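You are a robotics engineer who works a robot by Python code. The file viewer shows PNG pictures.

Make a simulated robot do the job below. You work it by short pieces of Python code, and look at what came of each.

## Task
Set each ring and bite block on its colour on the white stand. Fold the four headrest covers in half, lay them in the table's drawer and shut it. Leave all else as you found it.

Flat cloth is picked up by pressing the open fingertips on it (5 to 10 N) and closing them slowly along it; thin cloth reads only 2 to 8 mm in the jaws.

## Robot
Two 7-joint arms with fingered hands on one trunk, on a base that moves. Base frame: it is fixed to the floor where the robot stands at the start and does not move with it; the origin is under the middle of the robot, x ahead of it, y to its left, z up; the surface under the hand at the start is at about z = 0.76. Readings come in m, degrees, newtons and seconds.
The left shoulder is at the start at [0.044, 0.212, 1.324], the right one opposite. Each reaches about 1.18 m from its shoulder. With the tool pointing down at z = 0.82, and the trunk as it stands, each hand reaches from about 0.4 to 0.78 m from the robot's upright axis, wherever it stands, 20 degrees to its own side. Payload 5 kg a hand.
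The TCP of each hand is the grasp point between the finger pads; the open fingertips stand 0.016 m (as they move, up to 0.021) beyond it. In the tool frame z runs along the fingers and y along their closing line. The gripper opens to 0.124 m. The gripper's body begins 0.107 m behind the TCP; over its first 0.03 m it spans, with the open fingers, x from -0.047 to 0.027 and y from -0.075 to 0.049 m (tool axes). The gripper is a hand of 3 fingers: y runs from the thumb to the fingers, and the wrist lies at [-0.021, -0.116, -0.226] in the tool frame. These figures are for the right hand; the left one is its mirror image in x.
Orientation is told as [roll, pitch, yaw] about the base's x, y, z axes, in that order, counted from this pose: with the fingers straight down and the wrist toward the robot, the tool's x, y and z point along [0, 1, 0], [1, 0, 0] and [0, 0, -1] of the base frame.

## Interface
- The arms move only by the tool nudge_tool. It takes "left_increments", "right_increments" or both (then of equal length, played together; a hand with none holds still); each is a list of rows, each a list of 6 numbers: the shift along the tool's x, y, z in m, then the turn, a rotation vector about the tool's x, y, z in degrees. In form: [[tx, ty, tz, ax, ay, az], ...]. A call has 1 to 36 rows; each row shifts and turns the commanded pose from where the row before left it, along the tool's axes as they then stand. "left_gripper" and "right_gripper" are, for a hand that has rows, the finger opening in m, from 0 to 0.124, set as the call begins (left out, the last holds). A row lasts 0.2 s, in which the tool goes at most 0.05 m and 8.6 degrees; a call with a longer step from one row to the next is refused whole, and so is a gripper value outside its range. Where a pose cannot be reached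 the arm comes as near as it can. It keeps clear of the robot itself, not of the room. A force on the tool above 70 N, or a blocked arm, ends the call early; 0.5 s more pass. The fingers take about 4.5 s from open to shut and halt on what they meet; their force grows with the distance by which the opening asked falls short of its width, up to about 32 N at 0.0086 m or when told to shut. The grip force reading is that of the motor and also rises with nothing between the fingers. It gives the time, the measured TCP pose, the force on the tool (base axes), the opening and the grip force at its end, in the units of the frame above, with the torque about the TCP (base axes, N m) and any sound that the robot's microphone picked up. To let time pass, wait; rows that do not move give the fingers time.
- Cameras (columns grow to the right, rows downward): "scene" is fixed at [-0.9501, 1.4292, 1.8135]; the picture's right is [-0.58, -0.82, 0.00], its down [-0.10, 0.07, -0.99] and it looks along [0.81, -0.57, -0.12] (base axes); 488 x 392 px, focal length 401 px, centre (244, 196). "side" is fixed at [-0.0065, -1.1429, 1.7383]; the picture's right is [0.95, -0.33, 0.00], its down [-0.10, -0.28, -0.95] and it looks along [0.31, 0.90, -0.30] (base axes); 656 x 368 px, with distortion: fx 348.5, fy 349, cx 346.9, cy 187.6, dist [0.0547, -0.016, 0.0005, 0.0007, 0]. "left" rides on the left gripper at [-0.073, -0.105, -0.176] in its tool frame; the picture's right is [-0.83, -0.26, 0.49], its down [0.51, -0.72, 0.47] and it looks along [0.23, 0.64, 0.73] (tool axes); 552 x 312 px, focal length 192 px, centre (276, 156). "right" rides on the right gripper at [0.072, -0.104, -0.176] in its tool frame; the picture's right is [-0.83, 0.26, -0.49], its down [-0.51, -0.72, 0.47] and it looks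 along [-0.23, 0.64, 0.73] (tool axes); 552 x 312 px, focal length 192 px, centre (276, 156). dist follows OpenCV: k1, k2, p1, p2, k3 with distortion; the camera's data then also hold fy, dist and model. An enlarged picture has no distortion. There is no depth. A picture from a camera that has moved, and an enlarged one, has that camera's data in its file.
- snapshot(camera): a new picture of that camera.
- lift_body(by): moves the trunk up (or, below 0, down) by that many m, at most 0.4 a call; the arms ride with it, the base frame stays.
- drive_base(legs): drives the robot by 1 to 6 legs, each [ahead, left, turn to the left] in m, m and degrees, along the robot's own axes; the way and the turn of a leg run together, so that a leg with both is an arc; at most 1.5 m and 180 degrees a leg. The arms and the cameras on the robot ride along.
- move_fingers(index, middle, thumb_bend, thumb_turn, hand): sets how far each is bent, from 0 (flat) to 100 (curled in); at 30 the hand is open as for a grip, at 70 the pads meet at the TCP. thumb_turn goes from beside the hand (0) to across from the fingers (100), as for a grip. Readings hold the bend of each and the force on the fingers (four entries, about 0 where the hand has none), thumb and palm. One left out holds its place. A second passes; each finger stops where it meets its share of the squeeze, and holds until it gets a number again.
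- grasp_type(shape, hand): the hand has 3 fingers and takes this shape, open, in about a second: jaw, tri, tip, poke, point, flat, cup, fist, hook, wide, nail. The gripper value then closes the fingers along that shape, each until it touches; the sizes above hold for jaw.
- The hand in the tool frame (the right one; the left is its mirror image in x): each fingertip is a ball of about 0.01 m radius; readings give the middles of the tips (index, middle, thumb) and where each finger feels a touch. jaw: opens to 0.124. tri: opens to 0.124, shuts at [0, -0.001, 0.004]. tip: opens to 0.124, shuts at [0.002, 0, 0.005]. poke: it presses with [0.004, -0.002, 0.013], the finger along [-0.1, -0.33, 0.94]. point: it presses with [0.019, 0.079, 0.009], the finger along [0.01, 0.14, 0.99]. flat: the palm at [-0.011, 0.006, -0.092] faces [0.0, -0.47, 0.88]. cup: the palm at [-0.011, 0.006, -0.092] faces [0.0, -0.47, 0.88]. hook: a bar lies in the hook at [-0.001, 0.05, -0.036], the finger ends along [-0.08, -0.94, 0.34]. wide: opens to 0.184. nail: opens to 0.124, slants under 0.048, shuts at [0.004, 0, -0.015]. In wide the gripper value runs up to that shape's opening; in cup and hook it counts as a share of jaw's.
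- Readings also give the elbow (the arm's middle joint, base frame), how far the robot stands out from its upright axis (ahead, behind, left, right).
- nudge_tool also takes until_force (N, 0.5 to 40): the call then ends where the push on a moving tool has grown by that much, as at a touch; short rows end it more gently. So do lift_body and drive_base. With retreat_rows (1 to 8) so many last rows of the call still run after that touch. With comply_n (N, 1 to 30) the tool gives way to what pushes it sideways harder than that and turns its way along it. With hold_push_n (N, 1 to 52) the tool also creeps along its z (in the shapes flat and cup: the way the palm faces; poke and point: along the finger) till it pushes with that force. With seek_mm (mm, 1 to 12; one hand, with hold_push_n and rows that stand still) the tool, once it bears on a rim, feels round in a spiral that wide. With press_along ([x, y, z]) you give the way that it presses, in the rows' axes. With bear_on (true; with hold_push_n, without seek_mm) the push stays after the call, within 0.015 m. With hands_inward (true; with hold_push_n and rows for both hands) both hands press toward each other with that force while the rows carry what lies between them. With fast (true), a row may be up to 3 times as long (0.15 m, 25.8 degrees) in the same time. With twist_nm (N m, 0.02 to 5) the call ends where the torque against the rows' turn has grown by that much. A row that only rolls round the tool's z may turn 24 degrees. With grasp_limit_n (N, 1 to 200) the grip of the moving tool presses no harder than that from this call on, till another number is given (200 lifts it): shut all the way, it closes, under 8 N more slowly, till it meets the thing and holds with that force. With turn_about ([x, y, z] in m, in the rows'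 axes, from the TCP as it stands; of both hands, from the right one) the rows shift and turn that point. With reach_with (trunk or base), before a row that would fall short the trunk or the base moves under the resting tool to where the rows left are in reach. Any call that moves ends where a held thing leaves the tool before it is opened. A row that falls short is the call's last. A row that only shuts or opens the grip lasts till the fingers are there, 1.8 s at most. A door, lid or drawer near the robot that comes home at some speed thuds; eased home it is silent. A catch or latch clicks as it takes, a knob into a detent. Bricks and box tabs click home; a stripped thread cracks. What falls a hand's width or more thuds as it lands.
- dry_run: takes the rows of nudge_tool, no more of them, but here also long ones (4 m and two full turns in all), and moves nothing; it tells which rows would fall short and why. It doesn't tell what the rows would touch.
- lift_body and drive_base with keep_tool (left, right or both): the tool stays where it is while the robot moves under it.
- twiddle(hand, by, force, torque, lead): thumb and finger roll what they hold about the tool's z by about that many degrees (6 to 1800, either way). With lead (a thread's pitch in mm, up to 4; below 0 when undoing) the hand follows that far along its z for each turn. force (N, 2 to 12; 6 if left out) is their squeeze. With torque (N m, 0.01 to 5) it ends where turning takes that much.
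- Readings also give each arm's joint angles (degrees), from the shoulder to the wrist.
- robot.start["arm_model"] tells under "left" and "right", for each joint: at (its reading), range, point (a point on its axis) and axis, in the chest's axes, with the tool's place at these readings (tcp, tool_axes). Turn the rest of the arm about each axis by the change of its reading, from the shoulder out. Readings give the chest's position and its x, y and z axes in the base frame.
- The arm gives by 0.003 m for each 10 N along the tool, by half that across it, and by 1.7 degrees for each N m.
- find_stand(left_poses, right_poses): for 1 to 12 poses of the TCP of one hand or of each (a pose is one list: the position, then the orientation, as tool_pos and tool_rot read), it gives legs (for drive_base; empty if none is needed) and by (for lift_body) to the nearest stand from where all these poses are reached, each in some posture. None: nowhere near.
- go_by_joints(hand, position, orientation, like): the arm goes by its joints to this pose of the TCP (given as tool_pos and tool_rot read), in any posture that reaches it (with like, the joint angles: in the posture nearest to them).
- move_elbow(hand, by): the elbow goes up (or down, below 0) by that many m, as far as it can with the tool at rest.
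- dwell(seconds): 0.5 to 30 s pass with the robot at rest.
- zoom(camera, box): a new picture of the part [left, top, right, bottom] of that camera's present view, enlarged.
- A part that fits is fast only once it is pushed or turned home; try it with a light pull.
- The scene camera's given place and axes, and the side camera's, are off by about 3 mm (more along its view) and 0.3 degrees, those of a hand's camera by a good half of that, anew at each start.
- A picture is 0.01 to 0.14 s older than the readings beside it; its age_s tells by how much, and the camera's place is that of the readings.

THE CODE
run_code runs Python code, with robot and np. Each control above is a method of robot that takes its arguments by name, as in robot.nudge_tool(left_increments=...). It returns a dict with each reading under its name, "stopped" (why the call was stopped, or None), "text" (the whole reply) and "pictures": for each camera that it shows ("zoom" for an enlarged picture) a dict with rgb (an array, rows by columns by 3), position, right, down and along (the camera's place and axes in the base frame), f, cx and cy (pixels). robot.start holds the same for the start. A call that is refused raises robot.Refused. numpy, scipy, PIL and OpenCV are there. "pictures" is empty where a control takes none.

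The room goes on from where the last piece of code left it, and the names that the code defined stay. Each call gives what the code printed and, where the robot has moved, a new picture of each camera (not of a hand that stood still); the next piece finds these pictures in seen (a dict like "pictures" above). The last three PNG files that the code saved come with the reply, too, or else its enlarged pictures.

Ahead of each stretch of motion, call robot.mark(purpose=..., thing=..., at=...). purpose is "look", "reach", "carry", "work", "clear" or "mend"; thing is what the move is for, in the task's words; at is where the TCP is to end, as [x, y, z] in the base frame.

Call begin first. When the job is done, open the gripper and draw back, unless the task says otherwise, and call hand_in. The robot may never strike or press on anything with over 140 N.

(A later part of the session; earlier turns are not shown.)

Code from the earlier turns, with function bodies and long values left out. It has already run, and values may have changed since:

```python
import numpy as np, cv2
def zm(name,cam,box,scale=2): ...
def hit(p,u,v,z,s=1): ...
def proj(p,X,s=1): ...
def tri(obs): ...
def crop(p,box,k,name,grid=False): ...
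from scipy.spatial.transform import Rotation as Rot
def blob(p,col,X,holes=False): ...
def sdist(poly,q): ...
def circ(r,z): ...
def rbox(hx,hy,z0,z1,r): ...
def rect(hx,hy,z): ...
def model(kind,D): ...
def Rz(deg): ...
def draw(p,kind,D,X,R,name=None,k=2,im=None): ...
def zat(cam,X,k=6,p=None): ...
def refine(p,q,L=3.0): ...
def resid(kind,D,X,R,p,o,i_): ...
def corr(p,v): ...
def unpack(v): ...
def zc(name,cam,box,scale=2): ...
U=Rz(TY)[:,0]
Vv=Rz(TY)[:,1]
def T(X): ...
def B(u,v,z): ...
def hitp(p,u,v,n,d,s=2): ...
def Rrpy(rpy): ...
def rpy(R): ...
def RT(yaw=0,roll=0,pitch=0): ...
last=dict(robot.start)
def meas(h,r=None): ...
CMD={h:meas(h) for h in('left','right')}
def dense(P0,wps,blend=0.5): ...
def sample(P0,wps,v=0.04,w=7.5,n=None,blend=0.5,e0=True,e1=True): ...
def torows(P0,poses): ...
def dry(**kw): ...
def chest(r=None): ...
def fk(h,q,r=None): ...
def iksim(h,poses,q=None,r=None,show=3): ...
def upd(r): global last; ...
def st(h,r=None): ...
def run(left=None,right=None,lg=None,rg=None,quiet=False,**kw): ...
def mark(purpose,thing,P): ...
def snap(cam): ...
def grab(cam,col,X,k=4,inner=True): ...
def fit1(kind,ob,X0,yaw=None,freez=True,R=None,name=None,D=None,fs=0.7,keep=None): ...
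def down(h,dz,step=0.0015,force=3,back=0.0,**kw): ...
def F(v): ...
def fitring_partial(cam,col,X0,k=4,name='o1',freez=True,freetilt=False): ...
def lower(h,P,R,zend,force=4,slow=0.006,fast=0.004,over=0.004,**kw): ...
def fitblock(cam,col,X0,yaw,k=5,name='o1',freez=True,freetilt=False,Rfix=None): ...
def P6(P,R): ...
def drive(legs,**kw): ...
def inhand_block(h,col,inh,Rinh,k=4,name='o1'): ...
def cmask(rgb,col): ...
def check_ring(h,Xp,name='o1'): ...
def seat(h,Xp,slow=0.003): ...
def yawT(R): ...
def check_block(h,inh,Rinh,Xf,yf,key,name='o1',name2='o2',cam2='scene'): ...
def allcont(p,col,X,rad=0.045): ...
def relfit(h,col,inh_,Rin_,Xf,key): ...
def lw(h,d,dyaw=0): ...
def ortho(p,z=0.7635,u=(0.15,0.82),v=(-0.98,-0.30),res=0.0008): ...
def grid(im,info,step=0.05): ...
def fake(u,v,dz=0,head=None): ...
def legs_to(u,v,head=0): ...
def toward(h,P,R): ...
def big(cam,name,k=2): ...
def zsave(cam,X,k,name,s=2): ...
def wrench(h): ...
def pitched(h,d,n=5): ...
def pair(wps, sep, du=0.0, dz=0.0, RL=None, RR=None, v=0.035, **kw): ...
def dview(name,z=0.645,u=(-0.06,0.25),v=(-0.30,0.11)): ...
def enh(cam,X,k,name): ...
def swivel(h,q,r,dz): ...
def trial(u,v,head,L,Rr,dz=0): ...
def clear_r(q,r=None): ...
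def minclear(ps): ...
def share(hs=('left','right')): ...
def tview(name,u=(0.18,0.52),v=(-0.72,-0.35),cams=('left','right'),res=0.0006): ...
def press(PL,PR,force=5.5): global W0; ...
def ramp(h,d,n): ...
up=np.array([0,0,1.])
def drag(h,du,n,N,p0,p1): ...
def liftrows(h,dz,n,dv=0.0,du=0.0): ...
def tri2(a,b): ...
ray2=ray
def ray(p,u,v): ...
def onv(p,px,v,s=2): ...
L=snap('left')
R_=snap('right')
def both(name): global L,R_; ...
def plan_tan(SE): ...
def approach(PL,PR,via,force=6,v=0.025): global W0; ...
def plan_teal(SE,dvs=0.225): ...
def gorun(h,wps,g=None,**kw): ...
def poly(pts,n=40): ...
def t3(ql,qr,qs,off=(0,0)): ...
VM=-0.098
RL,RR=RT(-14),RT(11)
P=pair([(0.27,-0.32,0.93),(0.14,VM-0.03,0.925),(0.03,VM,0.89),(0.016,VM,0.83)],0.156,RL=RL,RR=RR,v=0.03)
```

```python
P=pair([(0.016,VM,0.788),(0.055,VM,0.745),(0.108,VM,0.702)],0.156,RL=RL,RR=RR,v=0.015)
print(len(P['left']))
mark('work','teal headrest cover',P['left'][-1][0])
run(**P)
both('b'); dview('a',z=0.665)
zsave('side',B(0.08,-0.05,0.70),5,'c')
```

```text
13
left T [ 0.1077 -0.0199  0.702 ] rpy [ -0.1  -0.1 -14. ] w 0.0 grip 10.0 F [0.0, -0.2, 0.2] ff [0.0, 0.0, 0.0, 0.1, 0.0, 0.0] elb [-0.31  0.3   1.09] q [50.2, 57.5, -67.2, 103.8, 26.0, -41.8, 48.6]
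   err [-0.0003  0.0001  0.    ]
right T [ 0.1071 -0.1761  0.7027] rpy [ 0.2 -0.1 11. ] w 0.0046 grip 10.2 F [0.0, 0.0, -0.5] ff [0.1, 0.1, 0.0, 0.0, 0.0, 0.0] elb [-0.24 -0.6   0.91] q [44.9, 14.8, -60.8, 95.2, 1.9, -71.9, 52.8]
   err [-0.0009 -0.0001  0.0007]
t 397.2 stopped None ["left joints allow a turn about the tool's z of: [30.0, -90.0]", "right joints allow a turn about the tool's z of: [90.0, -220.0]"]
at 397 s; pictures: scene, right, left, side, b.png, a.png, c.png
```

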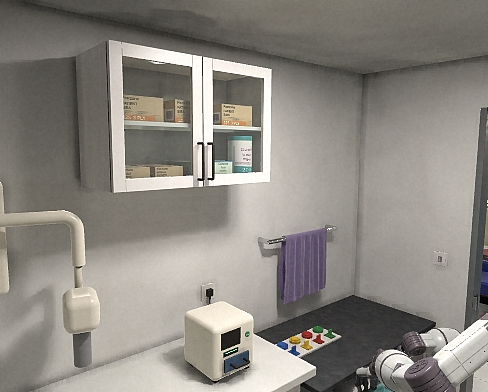

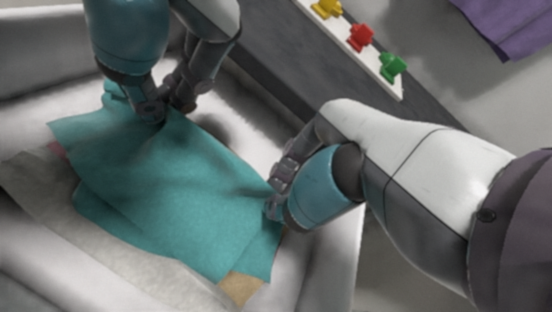

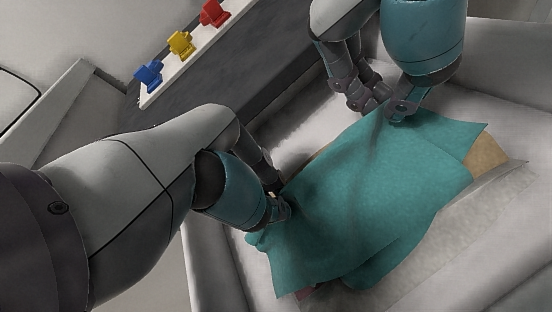

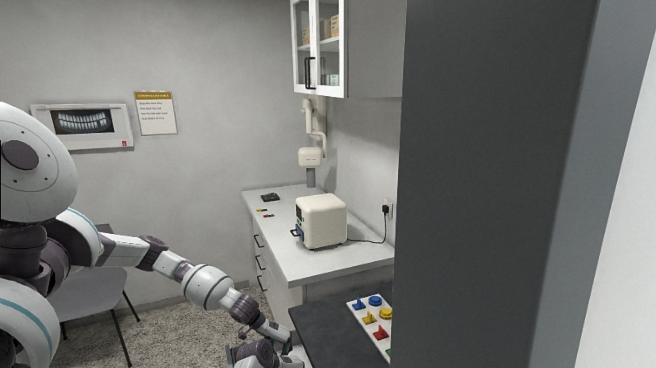

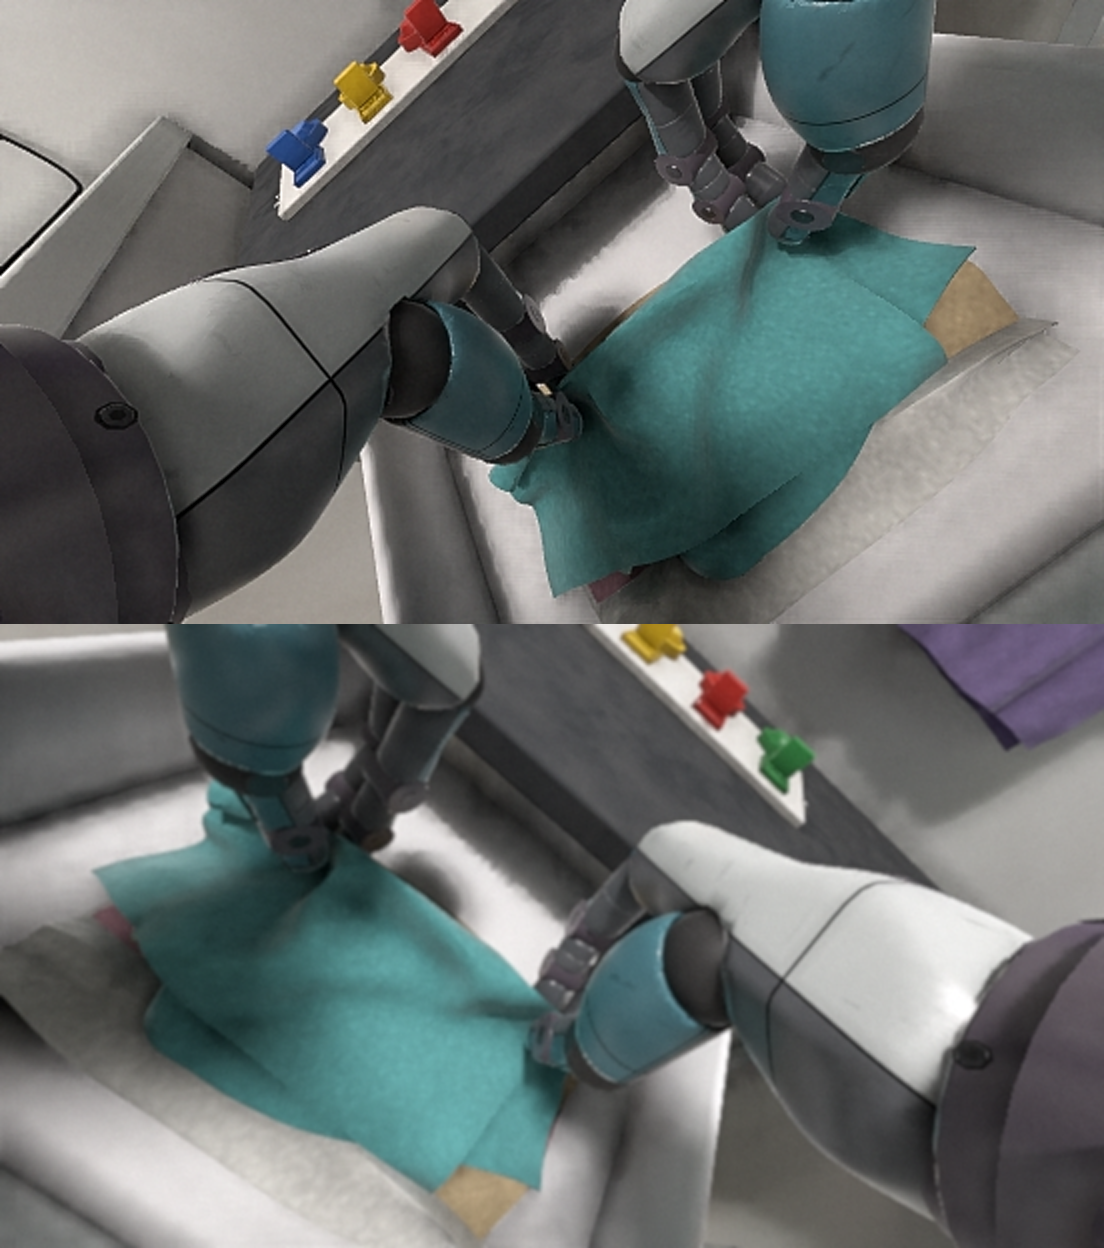

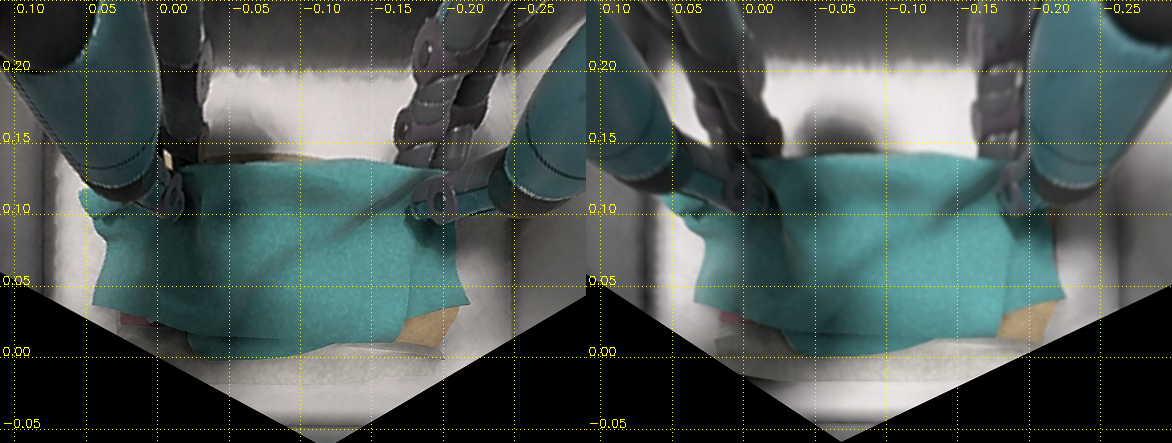

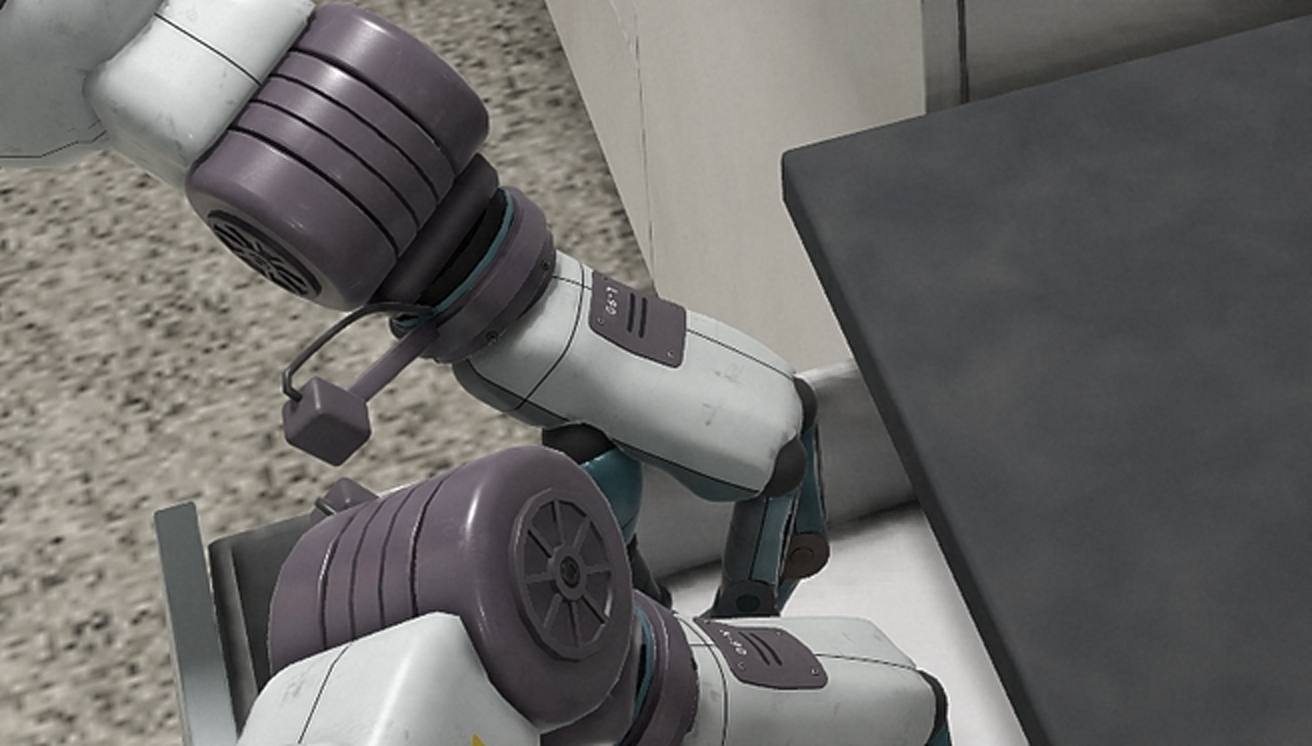

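```python
pa=zsave('left',B(0.02,-0.03,0.665),2.6,'a')
pb=zsave('right',B(0.03,-0.02,0.665),2.8,'b')
pc=zsave('left',B(0.04,-0.16,0.665),3,'c')
```

```text
at 397 s; pictures: a.png, b.png, c.png
```

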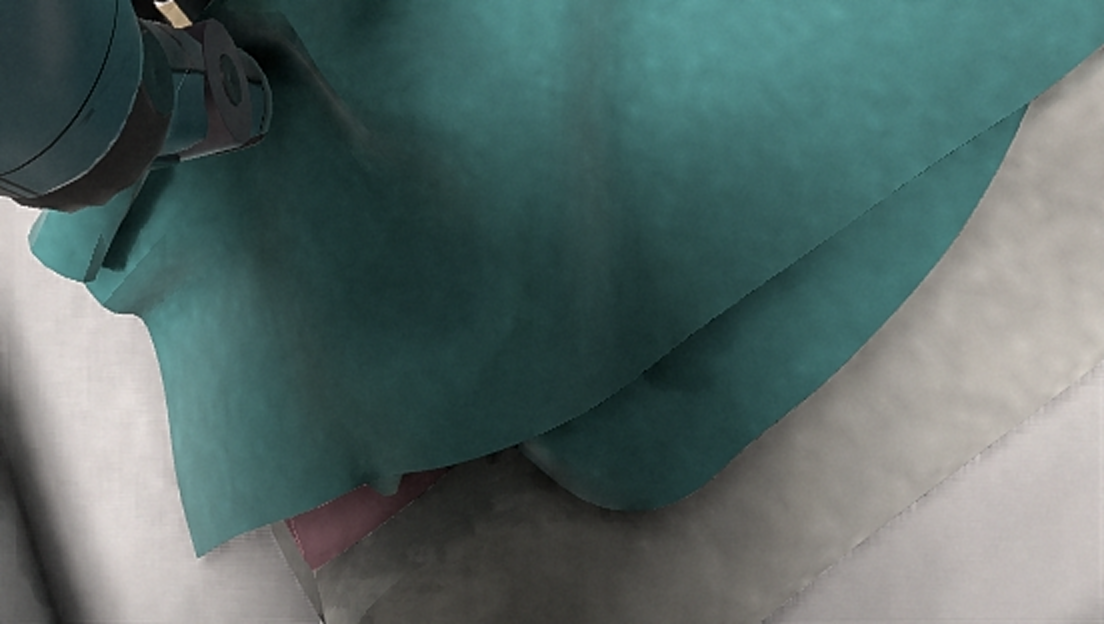

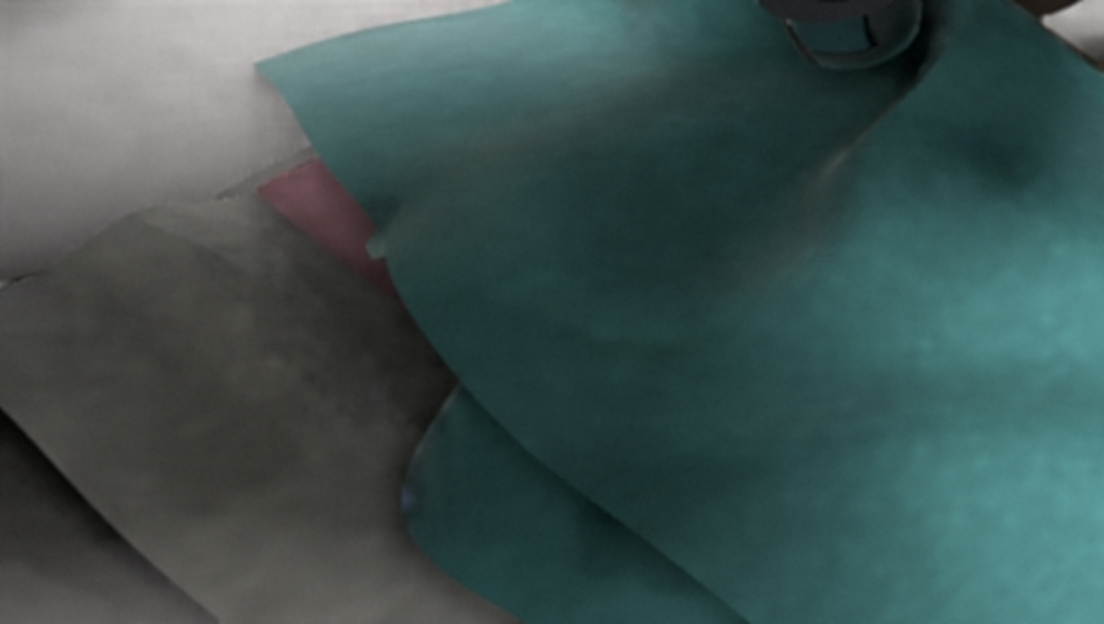

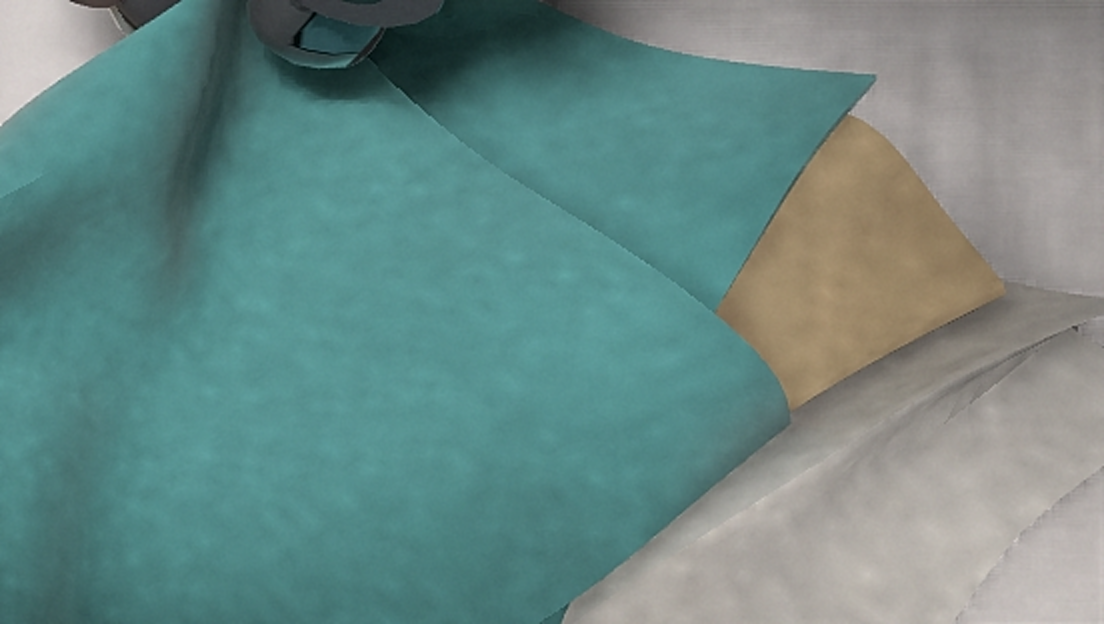

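```python
pl,pr=T(meas('left')[0]),T(meas('right')[0])
for nm,a,b in [('top left',(553,597),(95,248)),('tab',(632,571),(133,313)),('low right',(975,247),(540,565)),('top right',(947,360),(440,564)),('low flute',(725,578),(148,405)),('cross',(872,425),(350,517)),('left end fold',(492,475),(210,165)),('tan corner',(1020,320),(478,612))]:
    X,e=tri2(ray2(L,a),ray2(R_,b)); print(nm,X,e,np.linalg.norm(X-pl).round(3),np.linalg.norm(X-pr).round(3))
pa=zsave('right',B(0.05,-0.19,0.665),3,'a')
pb=zsave('right',B(0.10,0.02,0.69),4,'b')
pc=zsave('left',B(0.10,-0.18,0.69),4,'c')
```

```text
top left [0.051 0.076 0.608] 0.0017 0.146 0.275
tab [0.029 0.008 0.648] 0.0031 0.099 0.207
low right [ 0.046 -0.236  0.641] 0.0049 0.233 0.105
top right [ 0.021 -0.192  0.61 ] 0.0075 0.214 0.127
low flute [ 0.004 -0.028  0.638] 0.0039 0.122 0.192
cross [ 0.015 -0.133  0.631] 0.0026 0.163 0.124
left end fold [0.102 0.043 0.679] 0.0056 0.067 0.22
tan corner [ 0.012 -0.221  0.623] 0.0053 0.236 0.132
at 397 s; pictures: a.png, b.png, c.png
```

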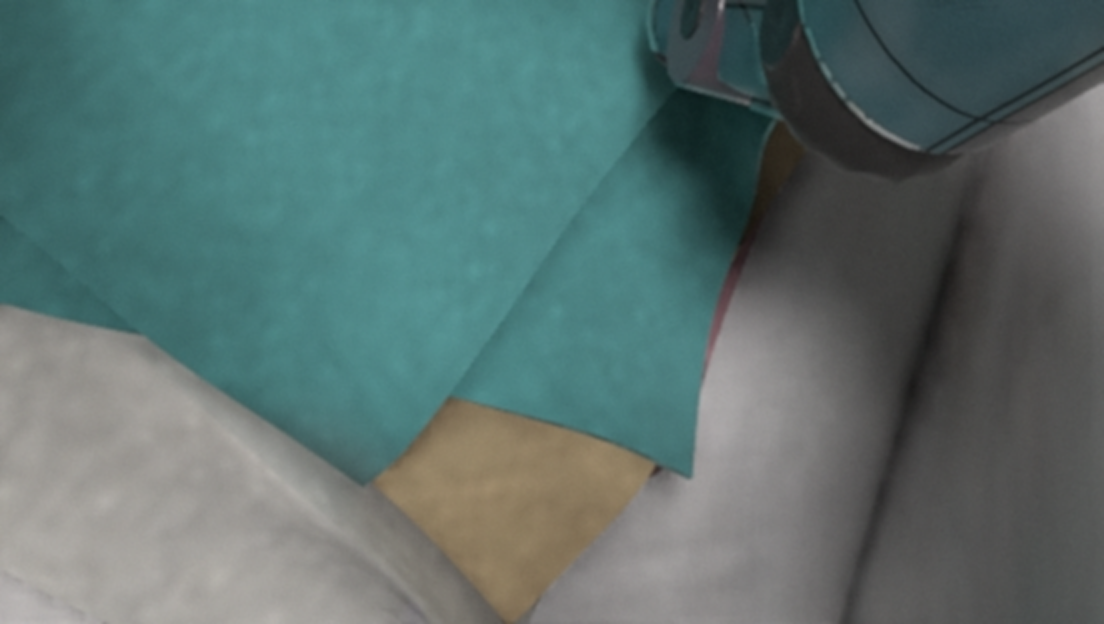

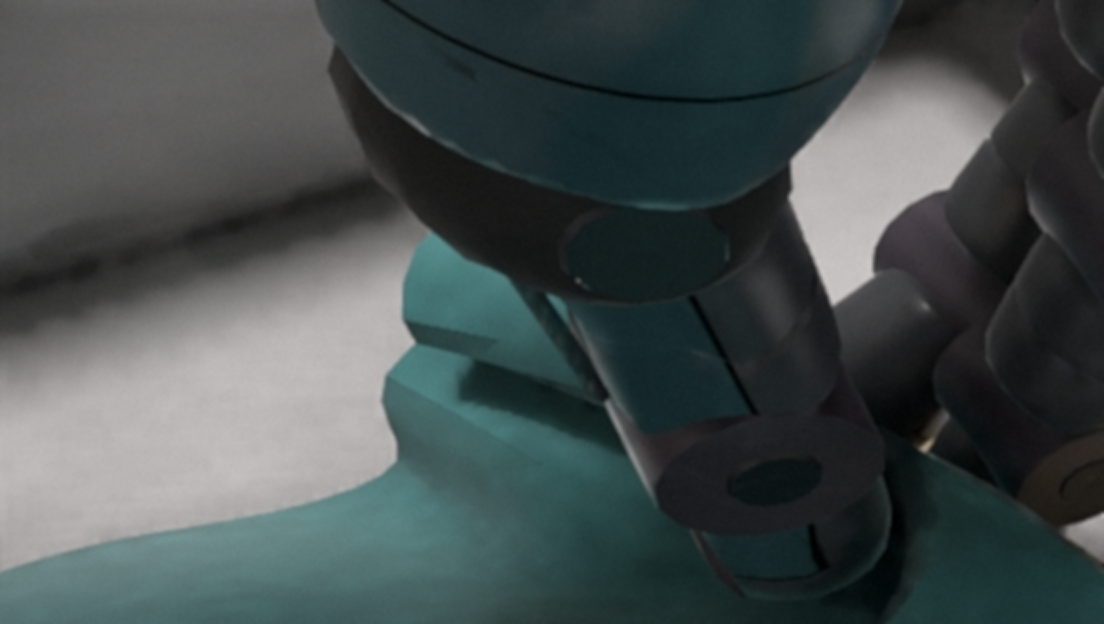

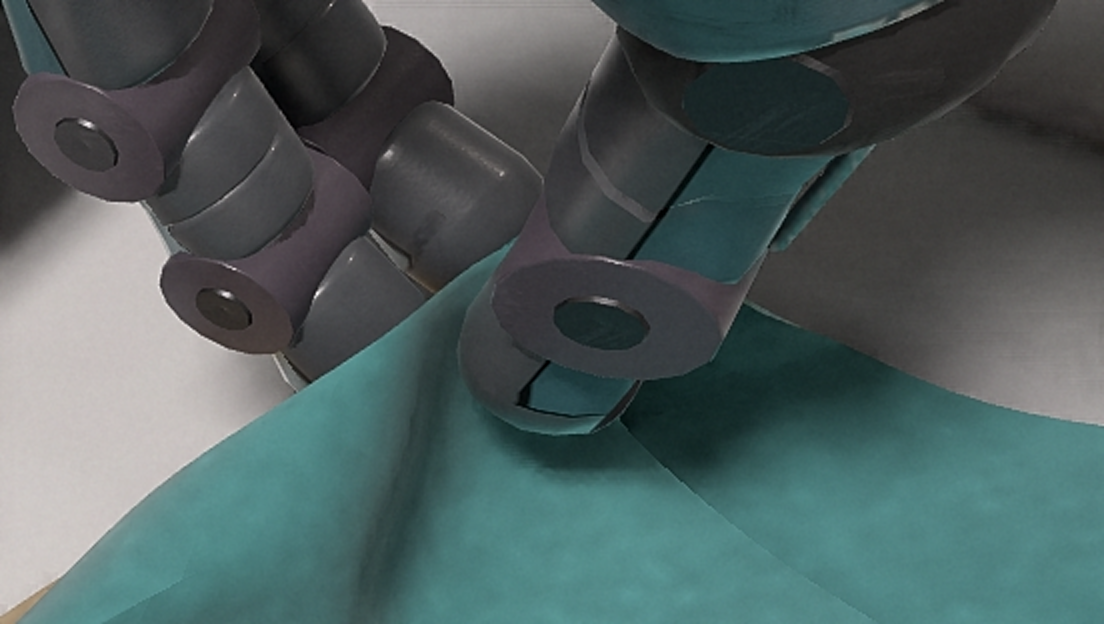

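```python
P=pair([(0.06,-0.085,0.775),(0.012,-0.055,0.83),(0.002,-0.045,0.852)],0.150,dz=-0.043,RL=RL,RR=RR,v=0.022)
print(len(P['left']),dry(**P)['text'][:60])
mark('mend','teal headrest cover',P['left'][-1][0])
run(**P)
both('b')
zsave('side',B(0.0,0.0,0.76),4,'c')
zsave('scene',B(0.0,-0.04,0.78),5,'a')
```

```text
11 every row is in reach
left fingertips at the last pose, as n
left T [0.0021 0.0302 0.8299] rpy [ -0.1  -0.1 -14.1] w 0.0 grip 10.9 F [-0.1, -0.2, -0.3] ff [0.1, 0.0, 0.0, 0.1, 0.0, 0.0] elb [-0.39  0.38  1.22] q [47.8, 77.6, -64.0, 126.4, 28.9, -44.1, 54.2]
   err [ 0.0001  0.0002 -0.0006]
right T [ 0.0008 -0.1203  0.8741] rpy [ 0.1 -0.1 11. ] w 0.0046 grip 9.9 F [0.1, 0.2, -0.6] ff [0.0, 0.0, 0.0, 0.0, 0.0, 0.0] elb [-0.22 -0.55  0.92] q [47.0, 9.4, -62.8, 117.0, 0.5, -99.4, 54.6]
   err [-0.0012 -0.0003  0.0006]
t 399.9 stopped None ["left joints allow a turn about the tool's z of: [220.0, -40.0]", "right joints allow a turn about the tool's z of: [60.0, -250.0]"]
at 401 s; pictures: scene, right, left, side, b.png, c.png, a.png
```

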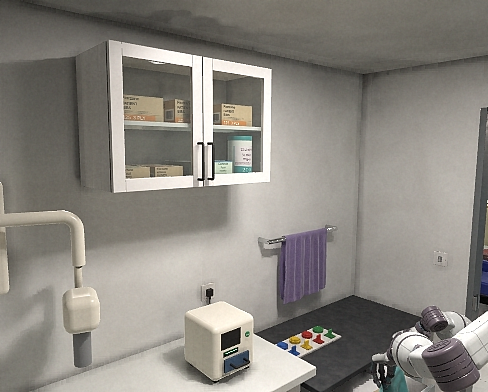

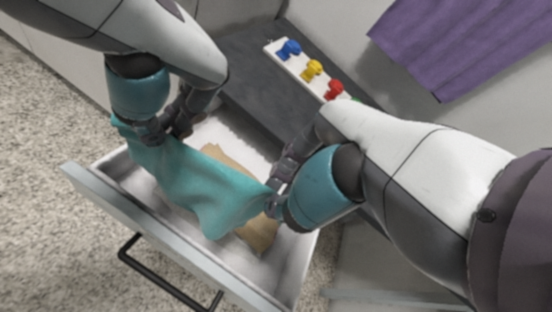

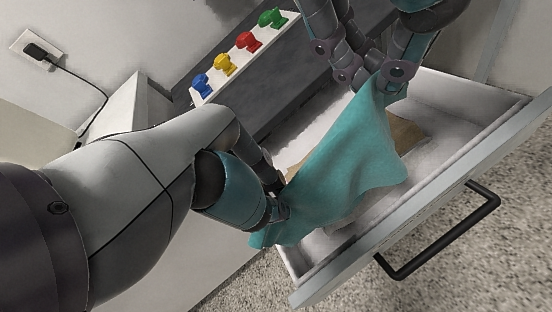

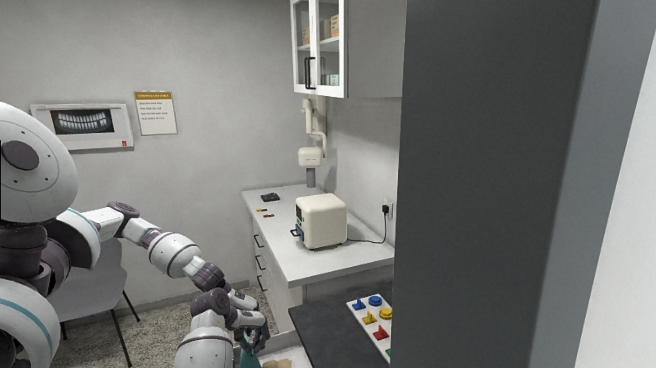

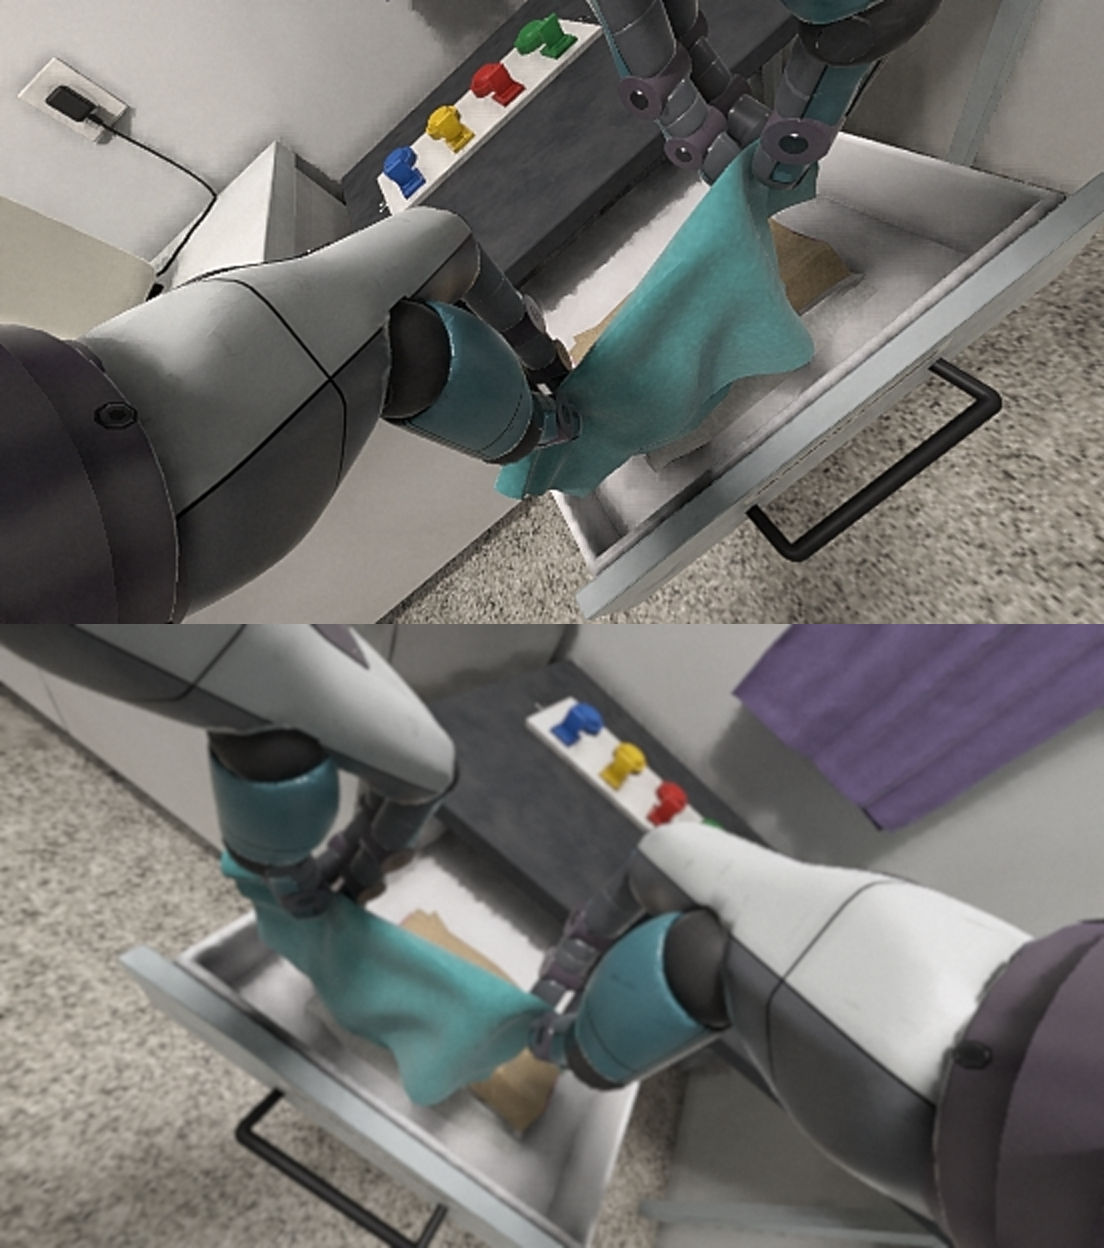

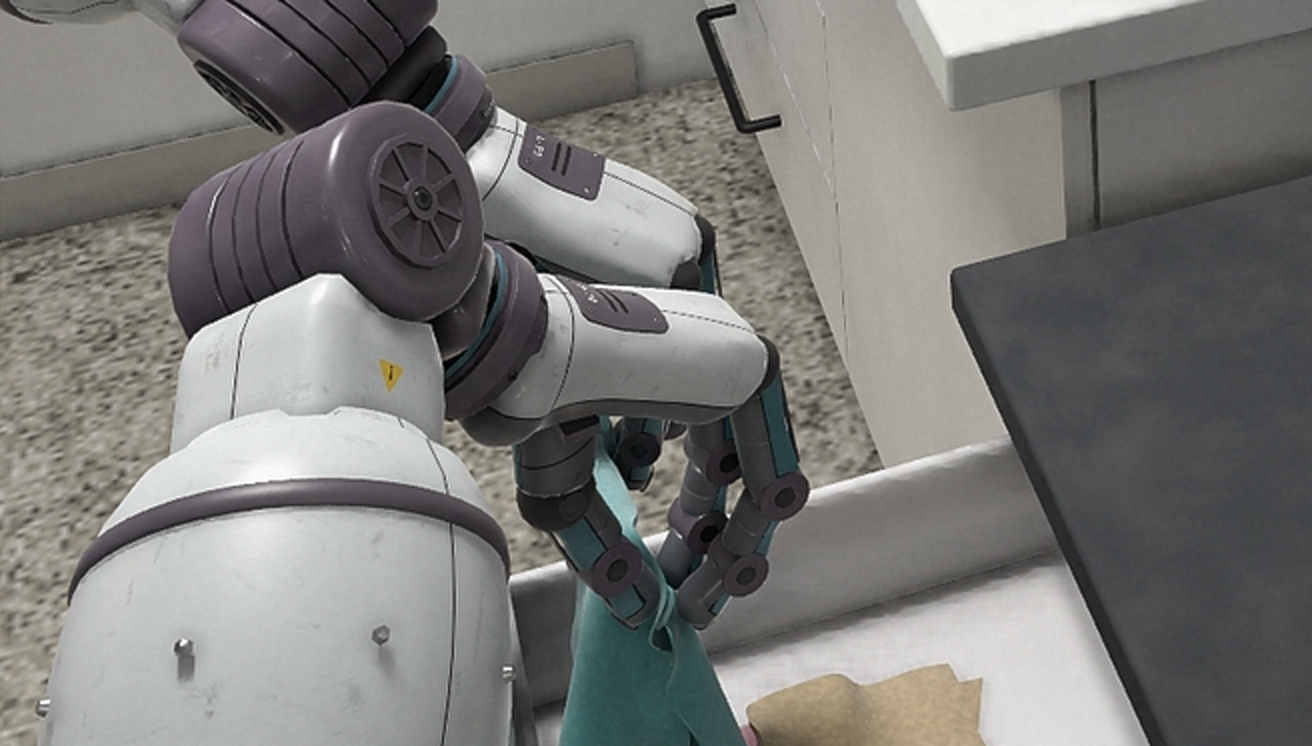

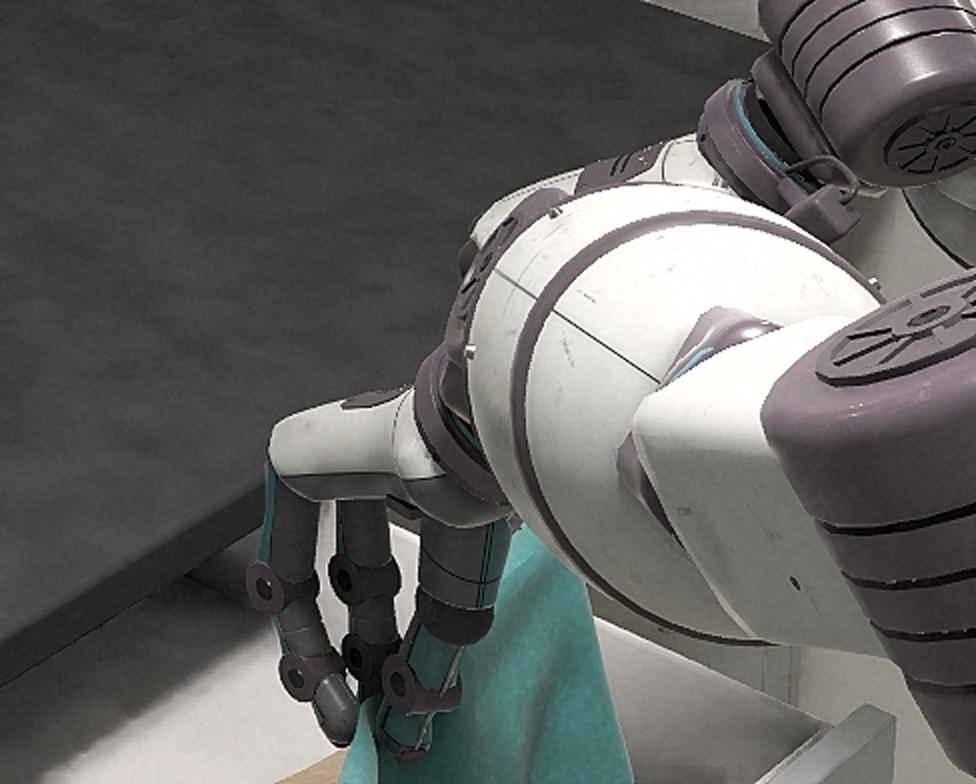

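```python
def duo(WL,WR,n,dist,RLe,RRe):
    from scipy.interpolate import PchipInterpolator as Pc
    A=np.array([T(CMD['left'][0])]+WL,float); Bq=np.array([T(CMD['right'][0])]+WR,float)
    s=np.r_[0,np.cumsum(np.maximum(np.linalg.norm(np.diff(A,axis=0),axis=1),np.linalg.norm(np.diff(Bq,axis=0),axis=1)))]; s/=s[-1]
    k=np.arange(n); wt=np.minimum(1,np.minimum((k+1)/2.5,(n-k)/3.0)); t=np.cumsum(wt)/wt.sum()
    a,b=Pc(s,A)(t),Pc(s,Bq)(t); out={'left':[],'right':[]}
    for i in range(n):
        m=(a[i]+b[i])/2; hf=(a[i]-b[i])/2
        if dist: hf*=dist/2/np.linalg.norm(hf)
        for h,sg,R1 in(('left',1,RLe),('right',-1,RRe)):
            Ra=CMD[h][1]; rv=Rot.from_matrix(R1@Ra.T).as_rotvec()
            out[h].append((B(*(m+sg*hf)),Rot.from_rotvec(t[i]*rv).as_matrix()@Ra))
    return out
Qp=lambda d:Rot.from_rotvec(np.radians(d)*Vv).as_matrix()
P=duo([(-0.008,0.028,0.812),(0.036,0.02,0.778),(0.086,0.008,0.736),(0.128,0.0,0.702)],
      [(0.002,-0.124,0.832),(0.008,-0.132,0.778),(0.064,-0.146,0.736),(0.116,-0.155,0.702)],17,0.156,Qp(-5)@RT(-17),Qp(-5)@RT(8))
print(dry(**P)['text'][:60])
mark('work','teal headrest cover',P['left'][-1][0])
run(**P)
both('b'); dview('a',z=0.662)
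zsave('side',B(0.10,-0.02,0.70),5,'c')
```

```text
every row is in reach
left fingertips at the last pose, as n
left T [0.1273 0.0005 0.7022] rpy [  1.3  -4.7 -16.8] w 0.0 grip 9.5 F [0.1, -0.1, -0.2] ff [0.0, 0.0, 0.0, 0.0, 0.1, 0.1] elb [-0.31  0.31  1.1 ] q [50.0, 58.6, -67.2, 101.6, 22.7, -35.1, 47.6]
   err [-0.0008  0.0002  0.0002]
right T [ 0.1155 -0.1556  0.7027] rpy [-0.7 -5.   8.1] w 0.0046 grip 10.5 F [0.2, 0.0, -0.4] ff [0.0, 0.0, 0.0, 0.1, 0.1, 0.0] elb [-0.23 -0.58  0.91] q [45.4, 12.9, -63.6, 93.6, -5.4, -71.6, 59.1]
   err [-0.0005 -0.0003  0.0007]
t 404.8 stopped None ["left joints allow a turn about the tool's z of: [20.0, -90.0]", "right joints allow a turn about the tool's z of: [110.0, -230.0]"]
at 405 s; pictures: scene, right, left, side, b.png, a.png, c.png
```

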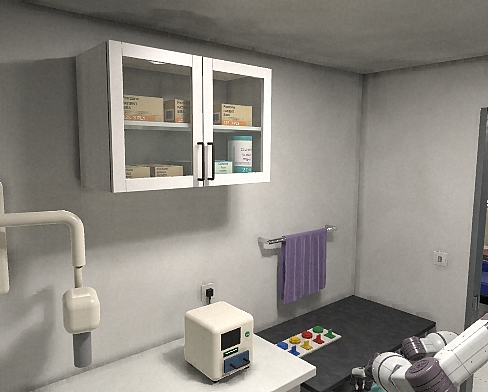

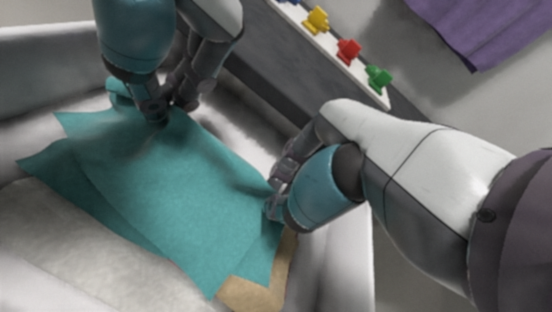

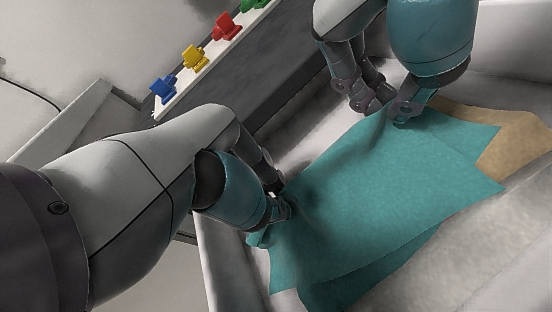

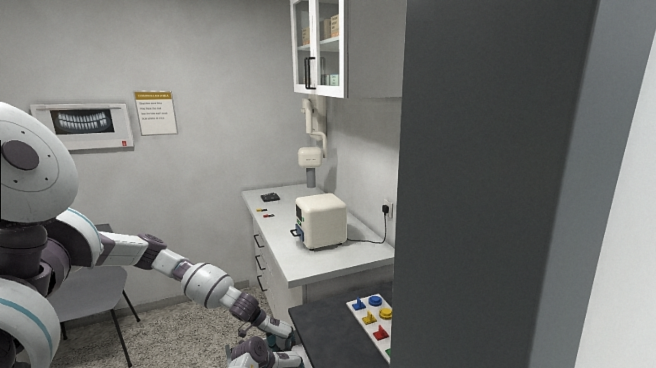

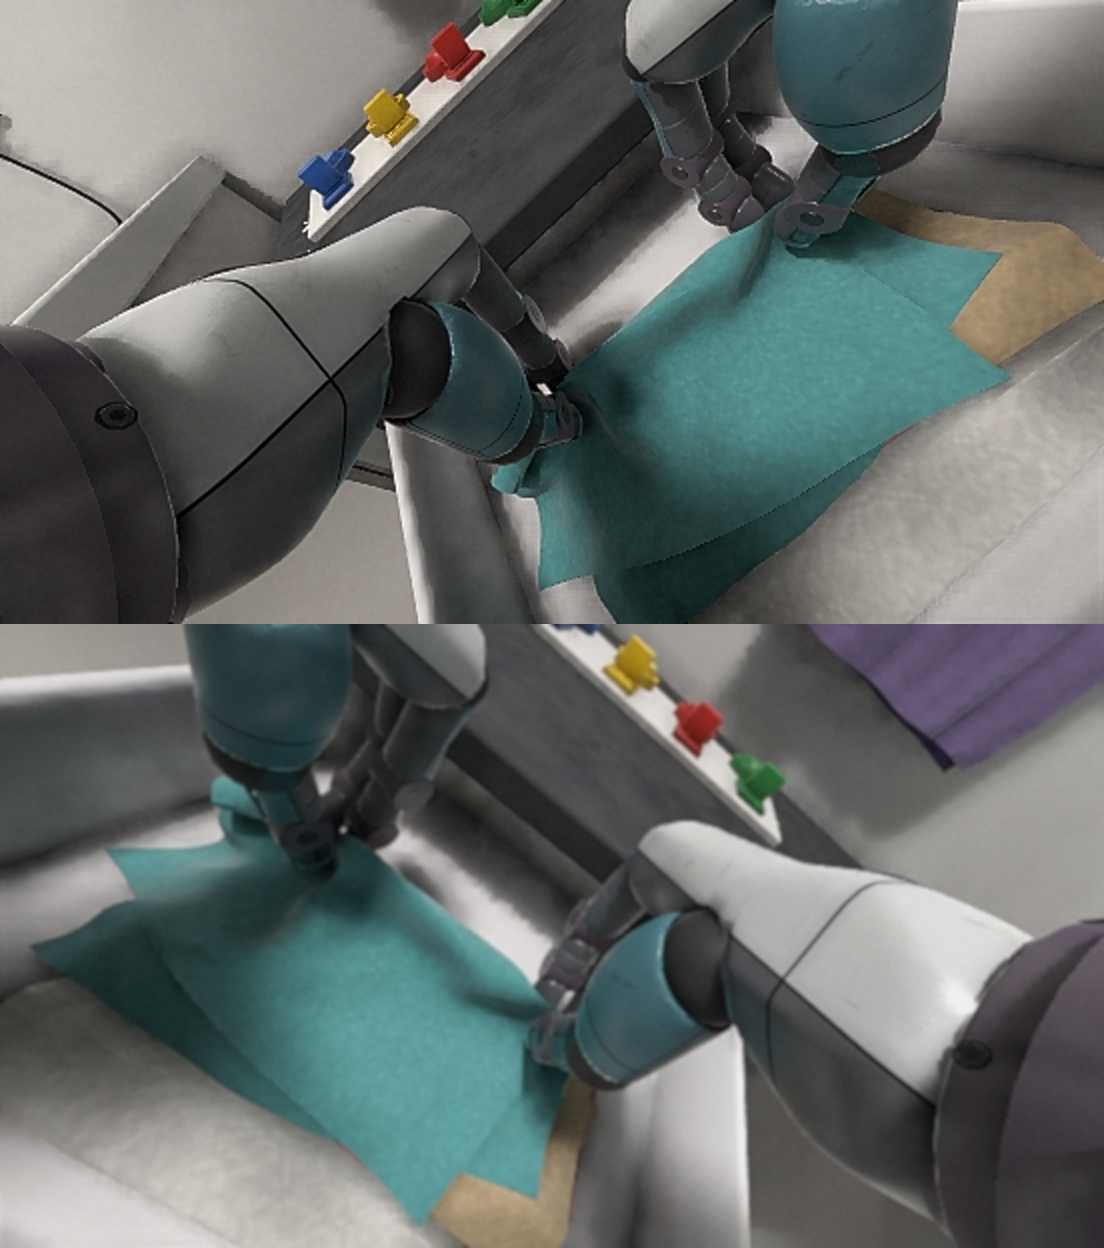

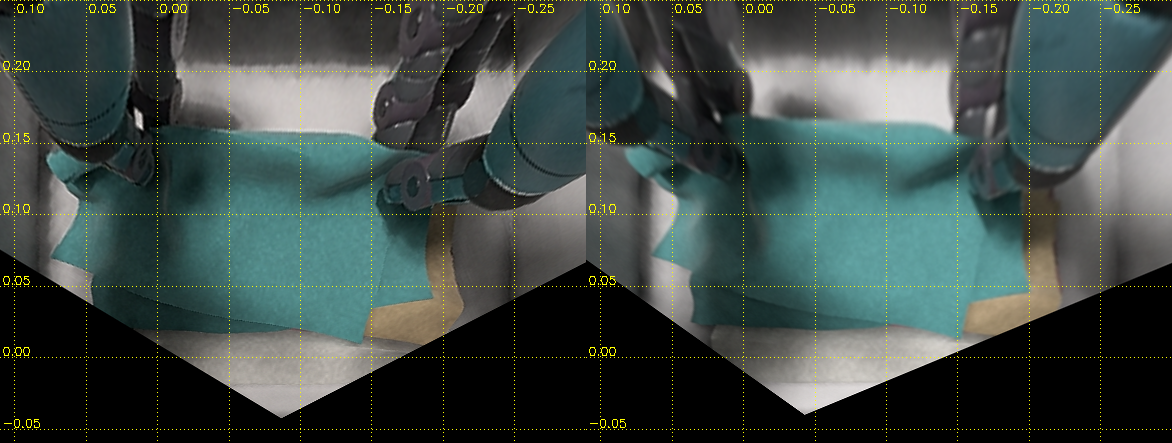

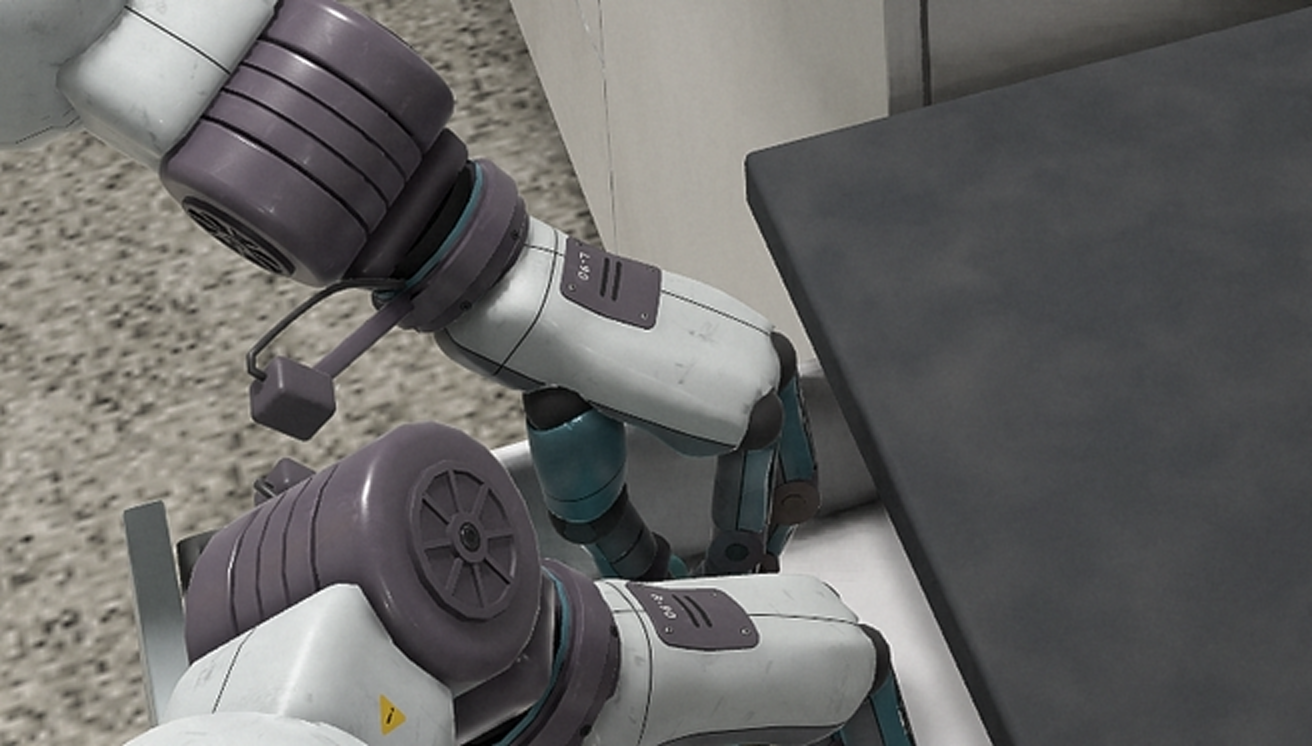

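```python
p,R=CMD['left']
mark('clear','teal headrest cover',B(0.10,0.015,0.745))
ps=sample(CMD['left'],[(p-U*0.011-up*0.003,R)],n=6)
run(left=ps,lg=0.024,grasp_limit_n=200)
gorun('left',[(B(0.114,0.003,0.722),R),(B(0.095,0.025,0.748),RT(-8))],v=0.02)
both('b'); dview('a',z=0.655)
```

```text
left T [0.1163 0.0009 0.6991] rpy [  1.4  -4.7 -17.3] w 0.0228 grip 0.0 F [0.2, -0.1, 0.2] ff [0.0, 0.0, 0.0, 0.0, 0.1, 0.0] elb [-0.32  0.31  1.1 ] q [48.7, 59.3, -66.9, 102.5, 21.6, -34.7, 48.1]
   err [-0.0008  0.0006  0.0001]
t 406.4 stopped None ["left joints allow a turn about the tool's z of: [30.0, -50.0]"]
t 407.8 stopped None ["left joints allow a turn about the tool's z of: [30.0, -130.0]"]
left T [0.0941 0.0253 0.7479] rpy [ 0.  -0.1 -8.3] w 0.0228 grip 0.1 F [-0.1, -0.2, 0.2] ff [0.0, 0.1, 0.1, 0.0, 0.0, 0.0] elb [-0.33  0.33  1.13] q [50.2, 64.1, -65.5, 109.6, 26.8, -44.6, 54.1]
at 408 s; pictures: scene, left, side, b.png, a.png
```

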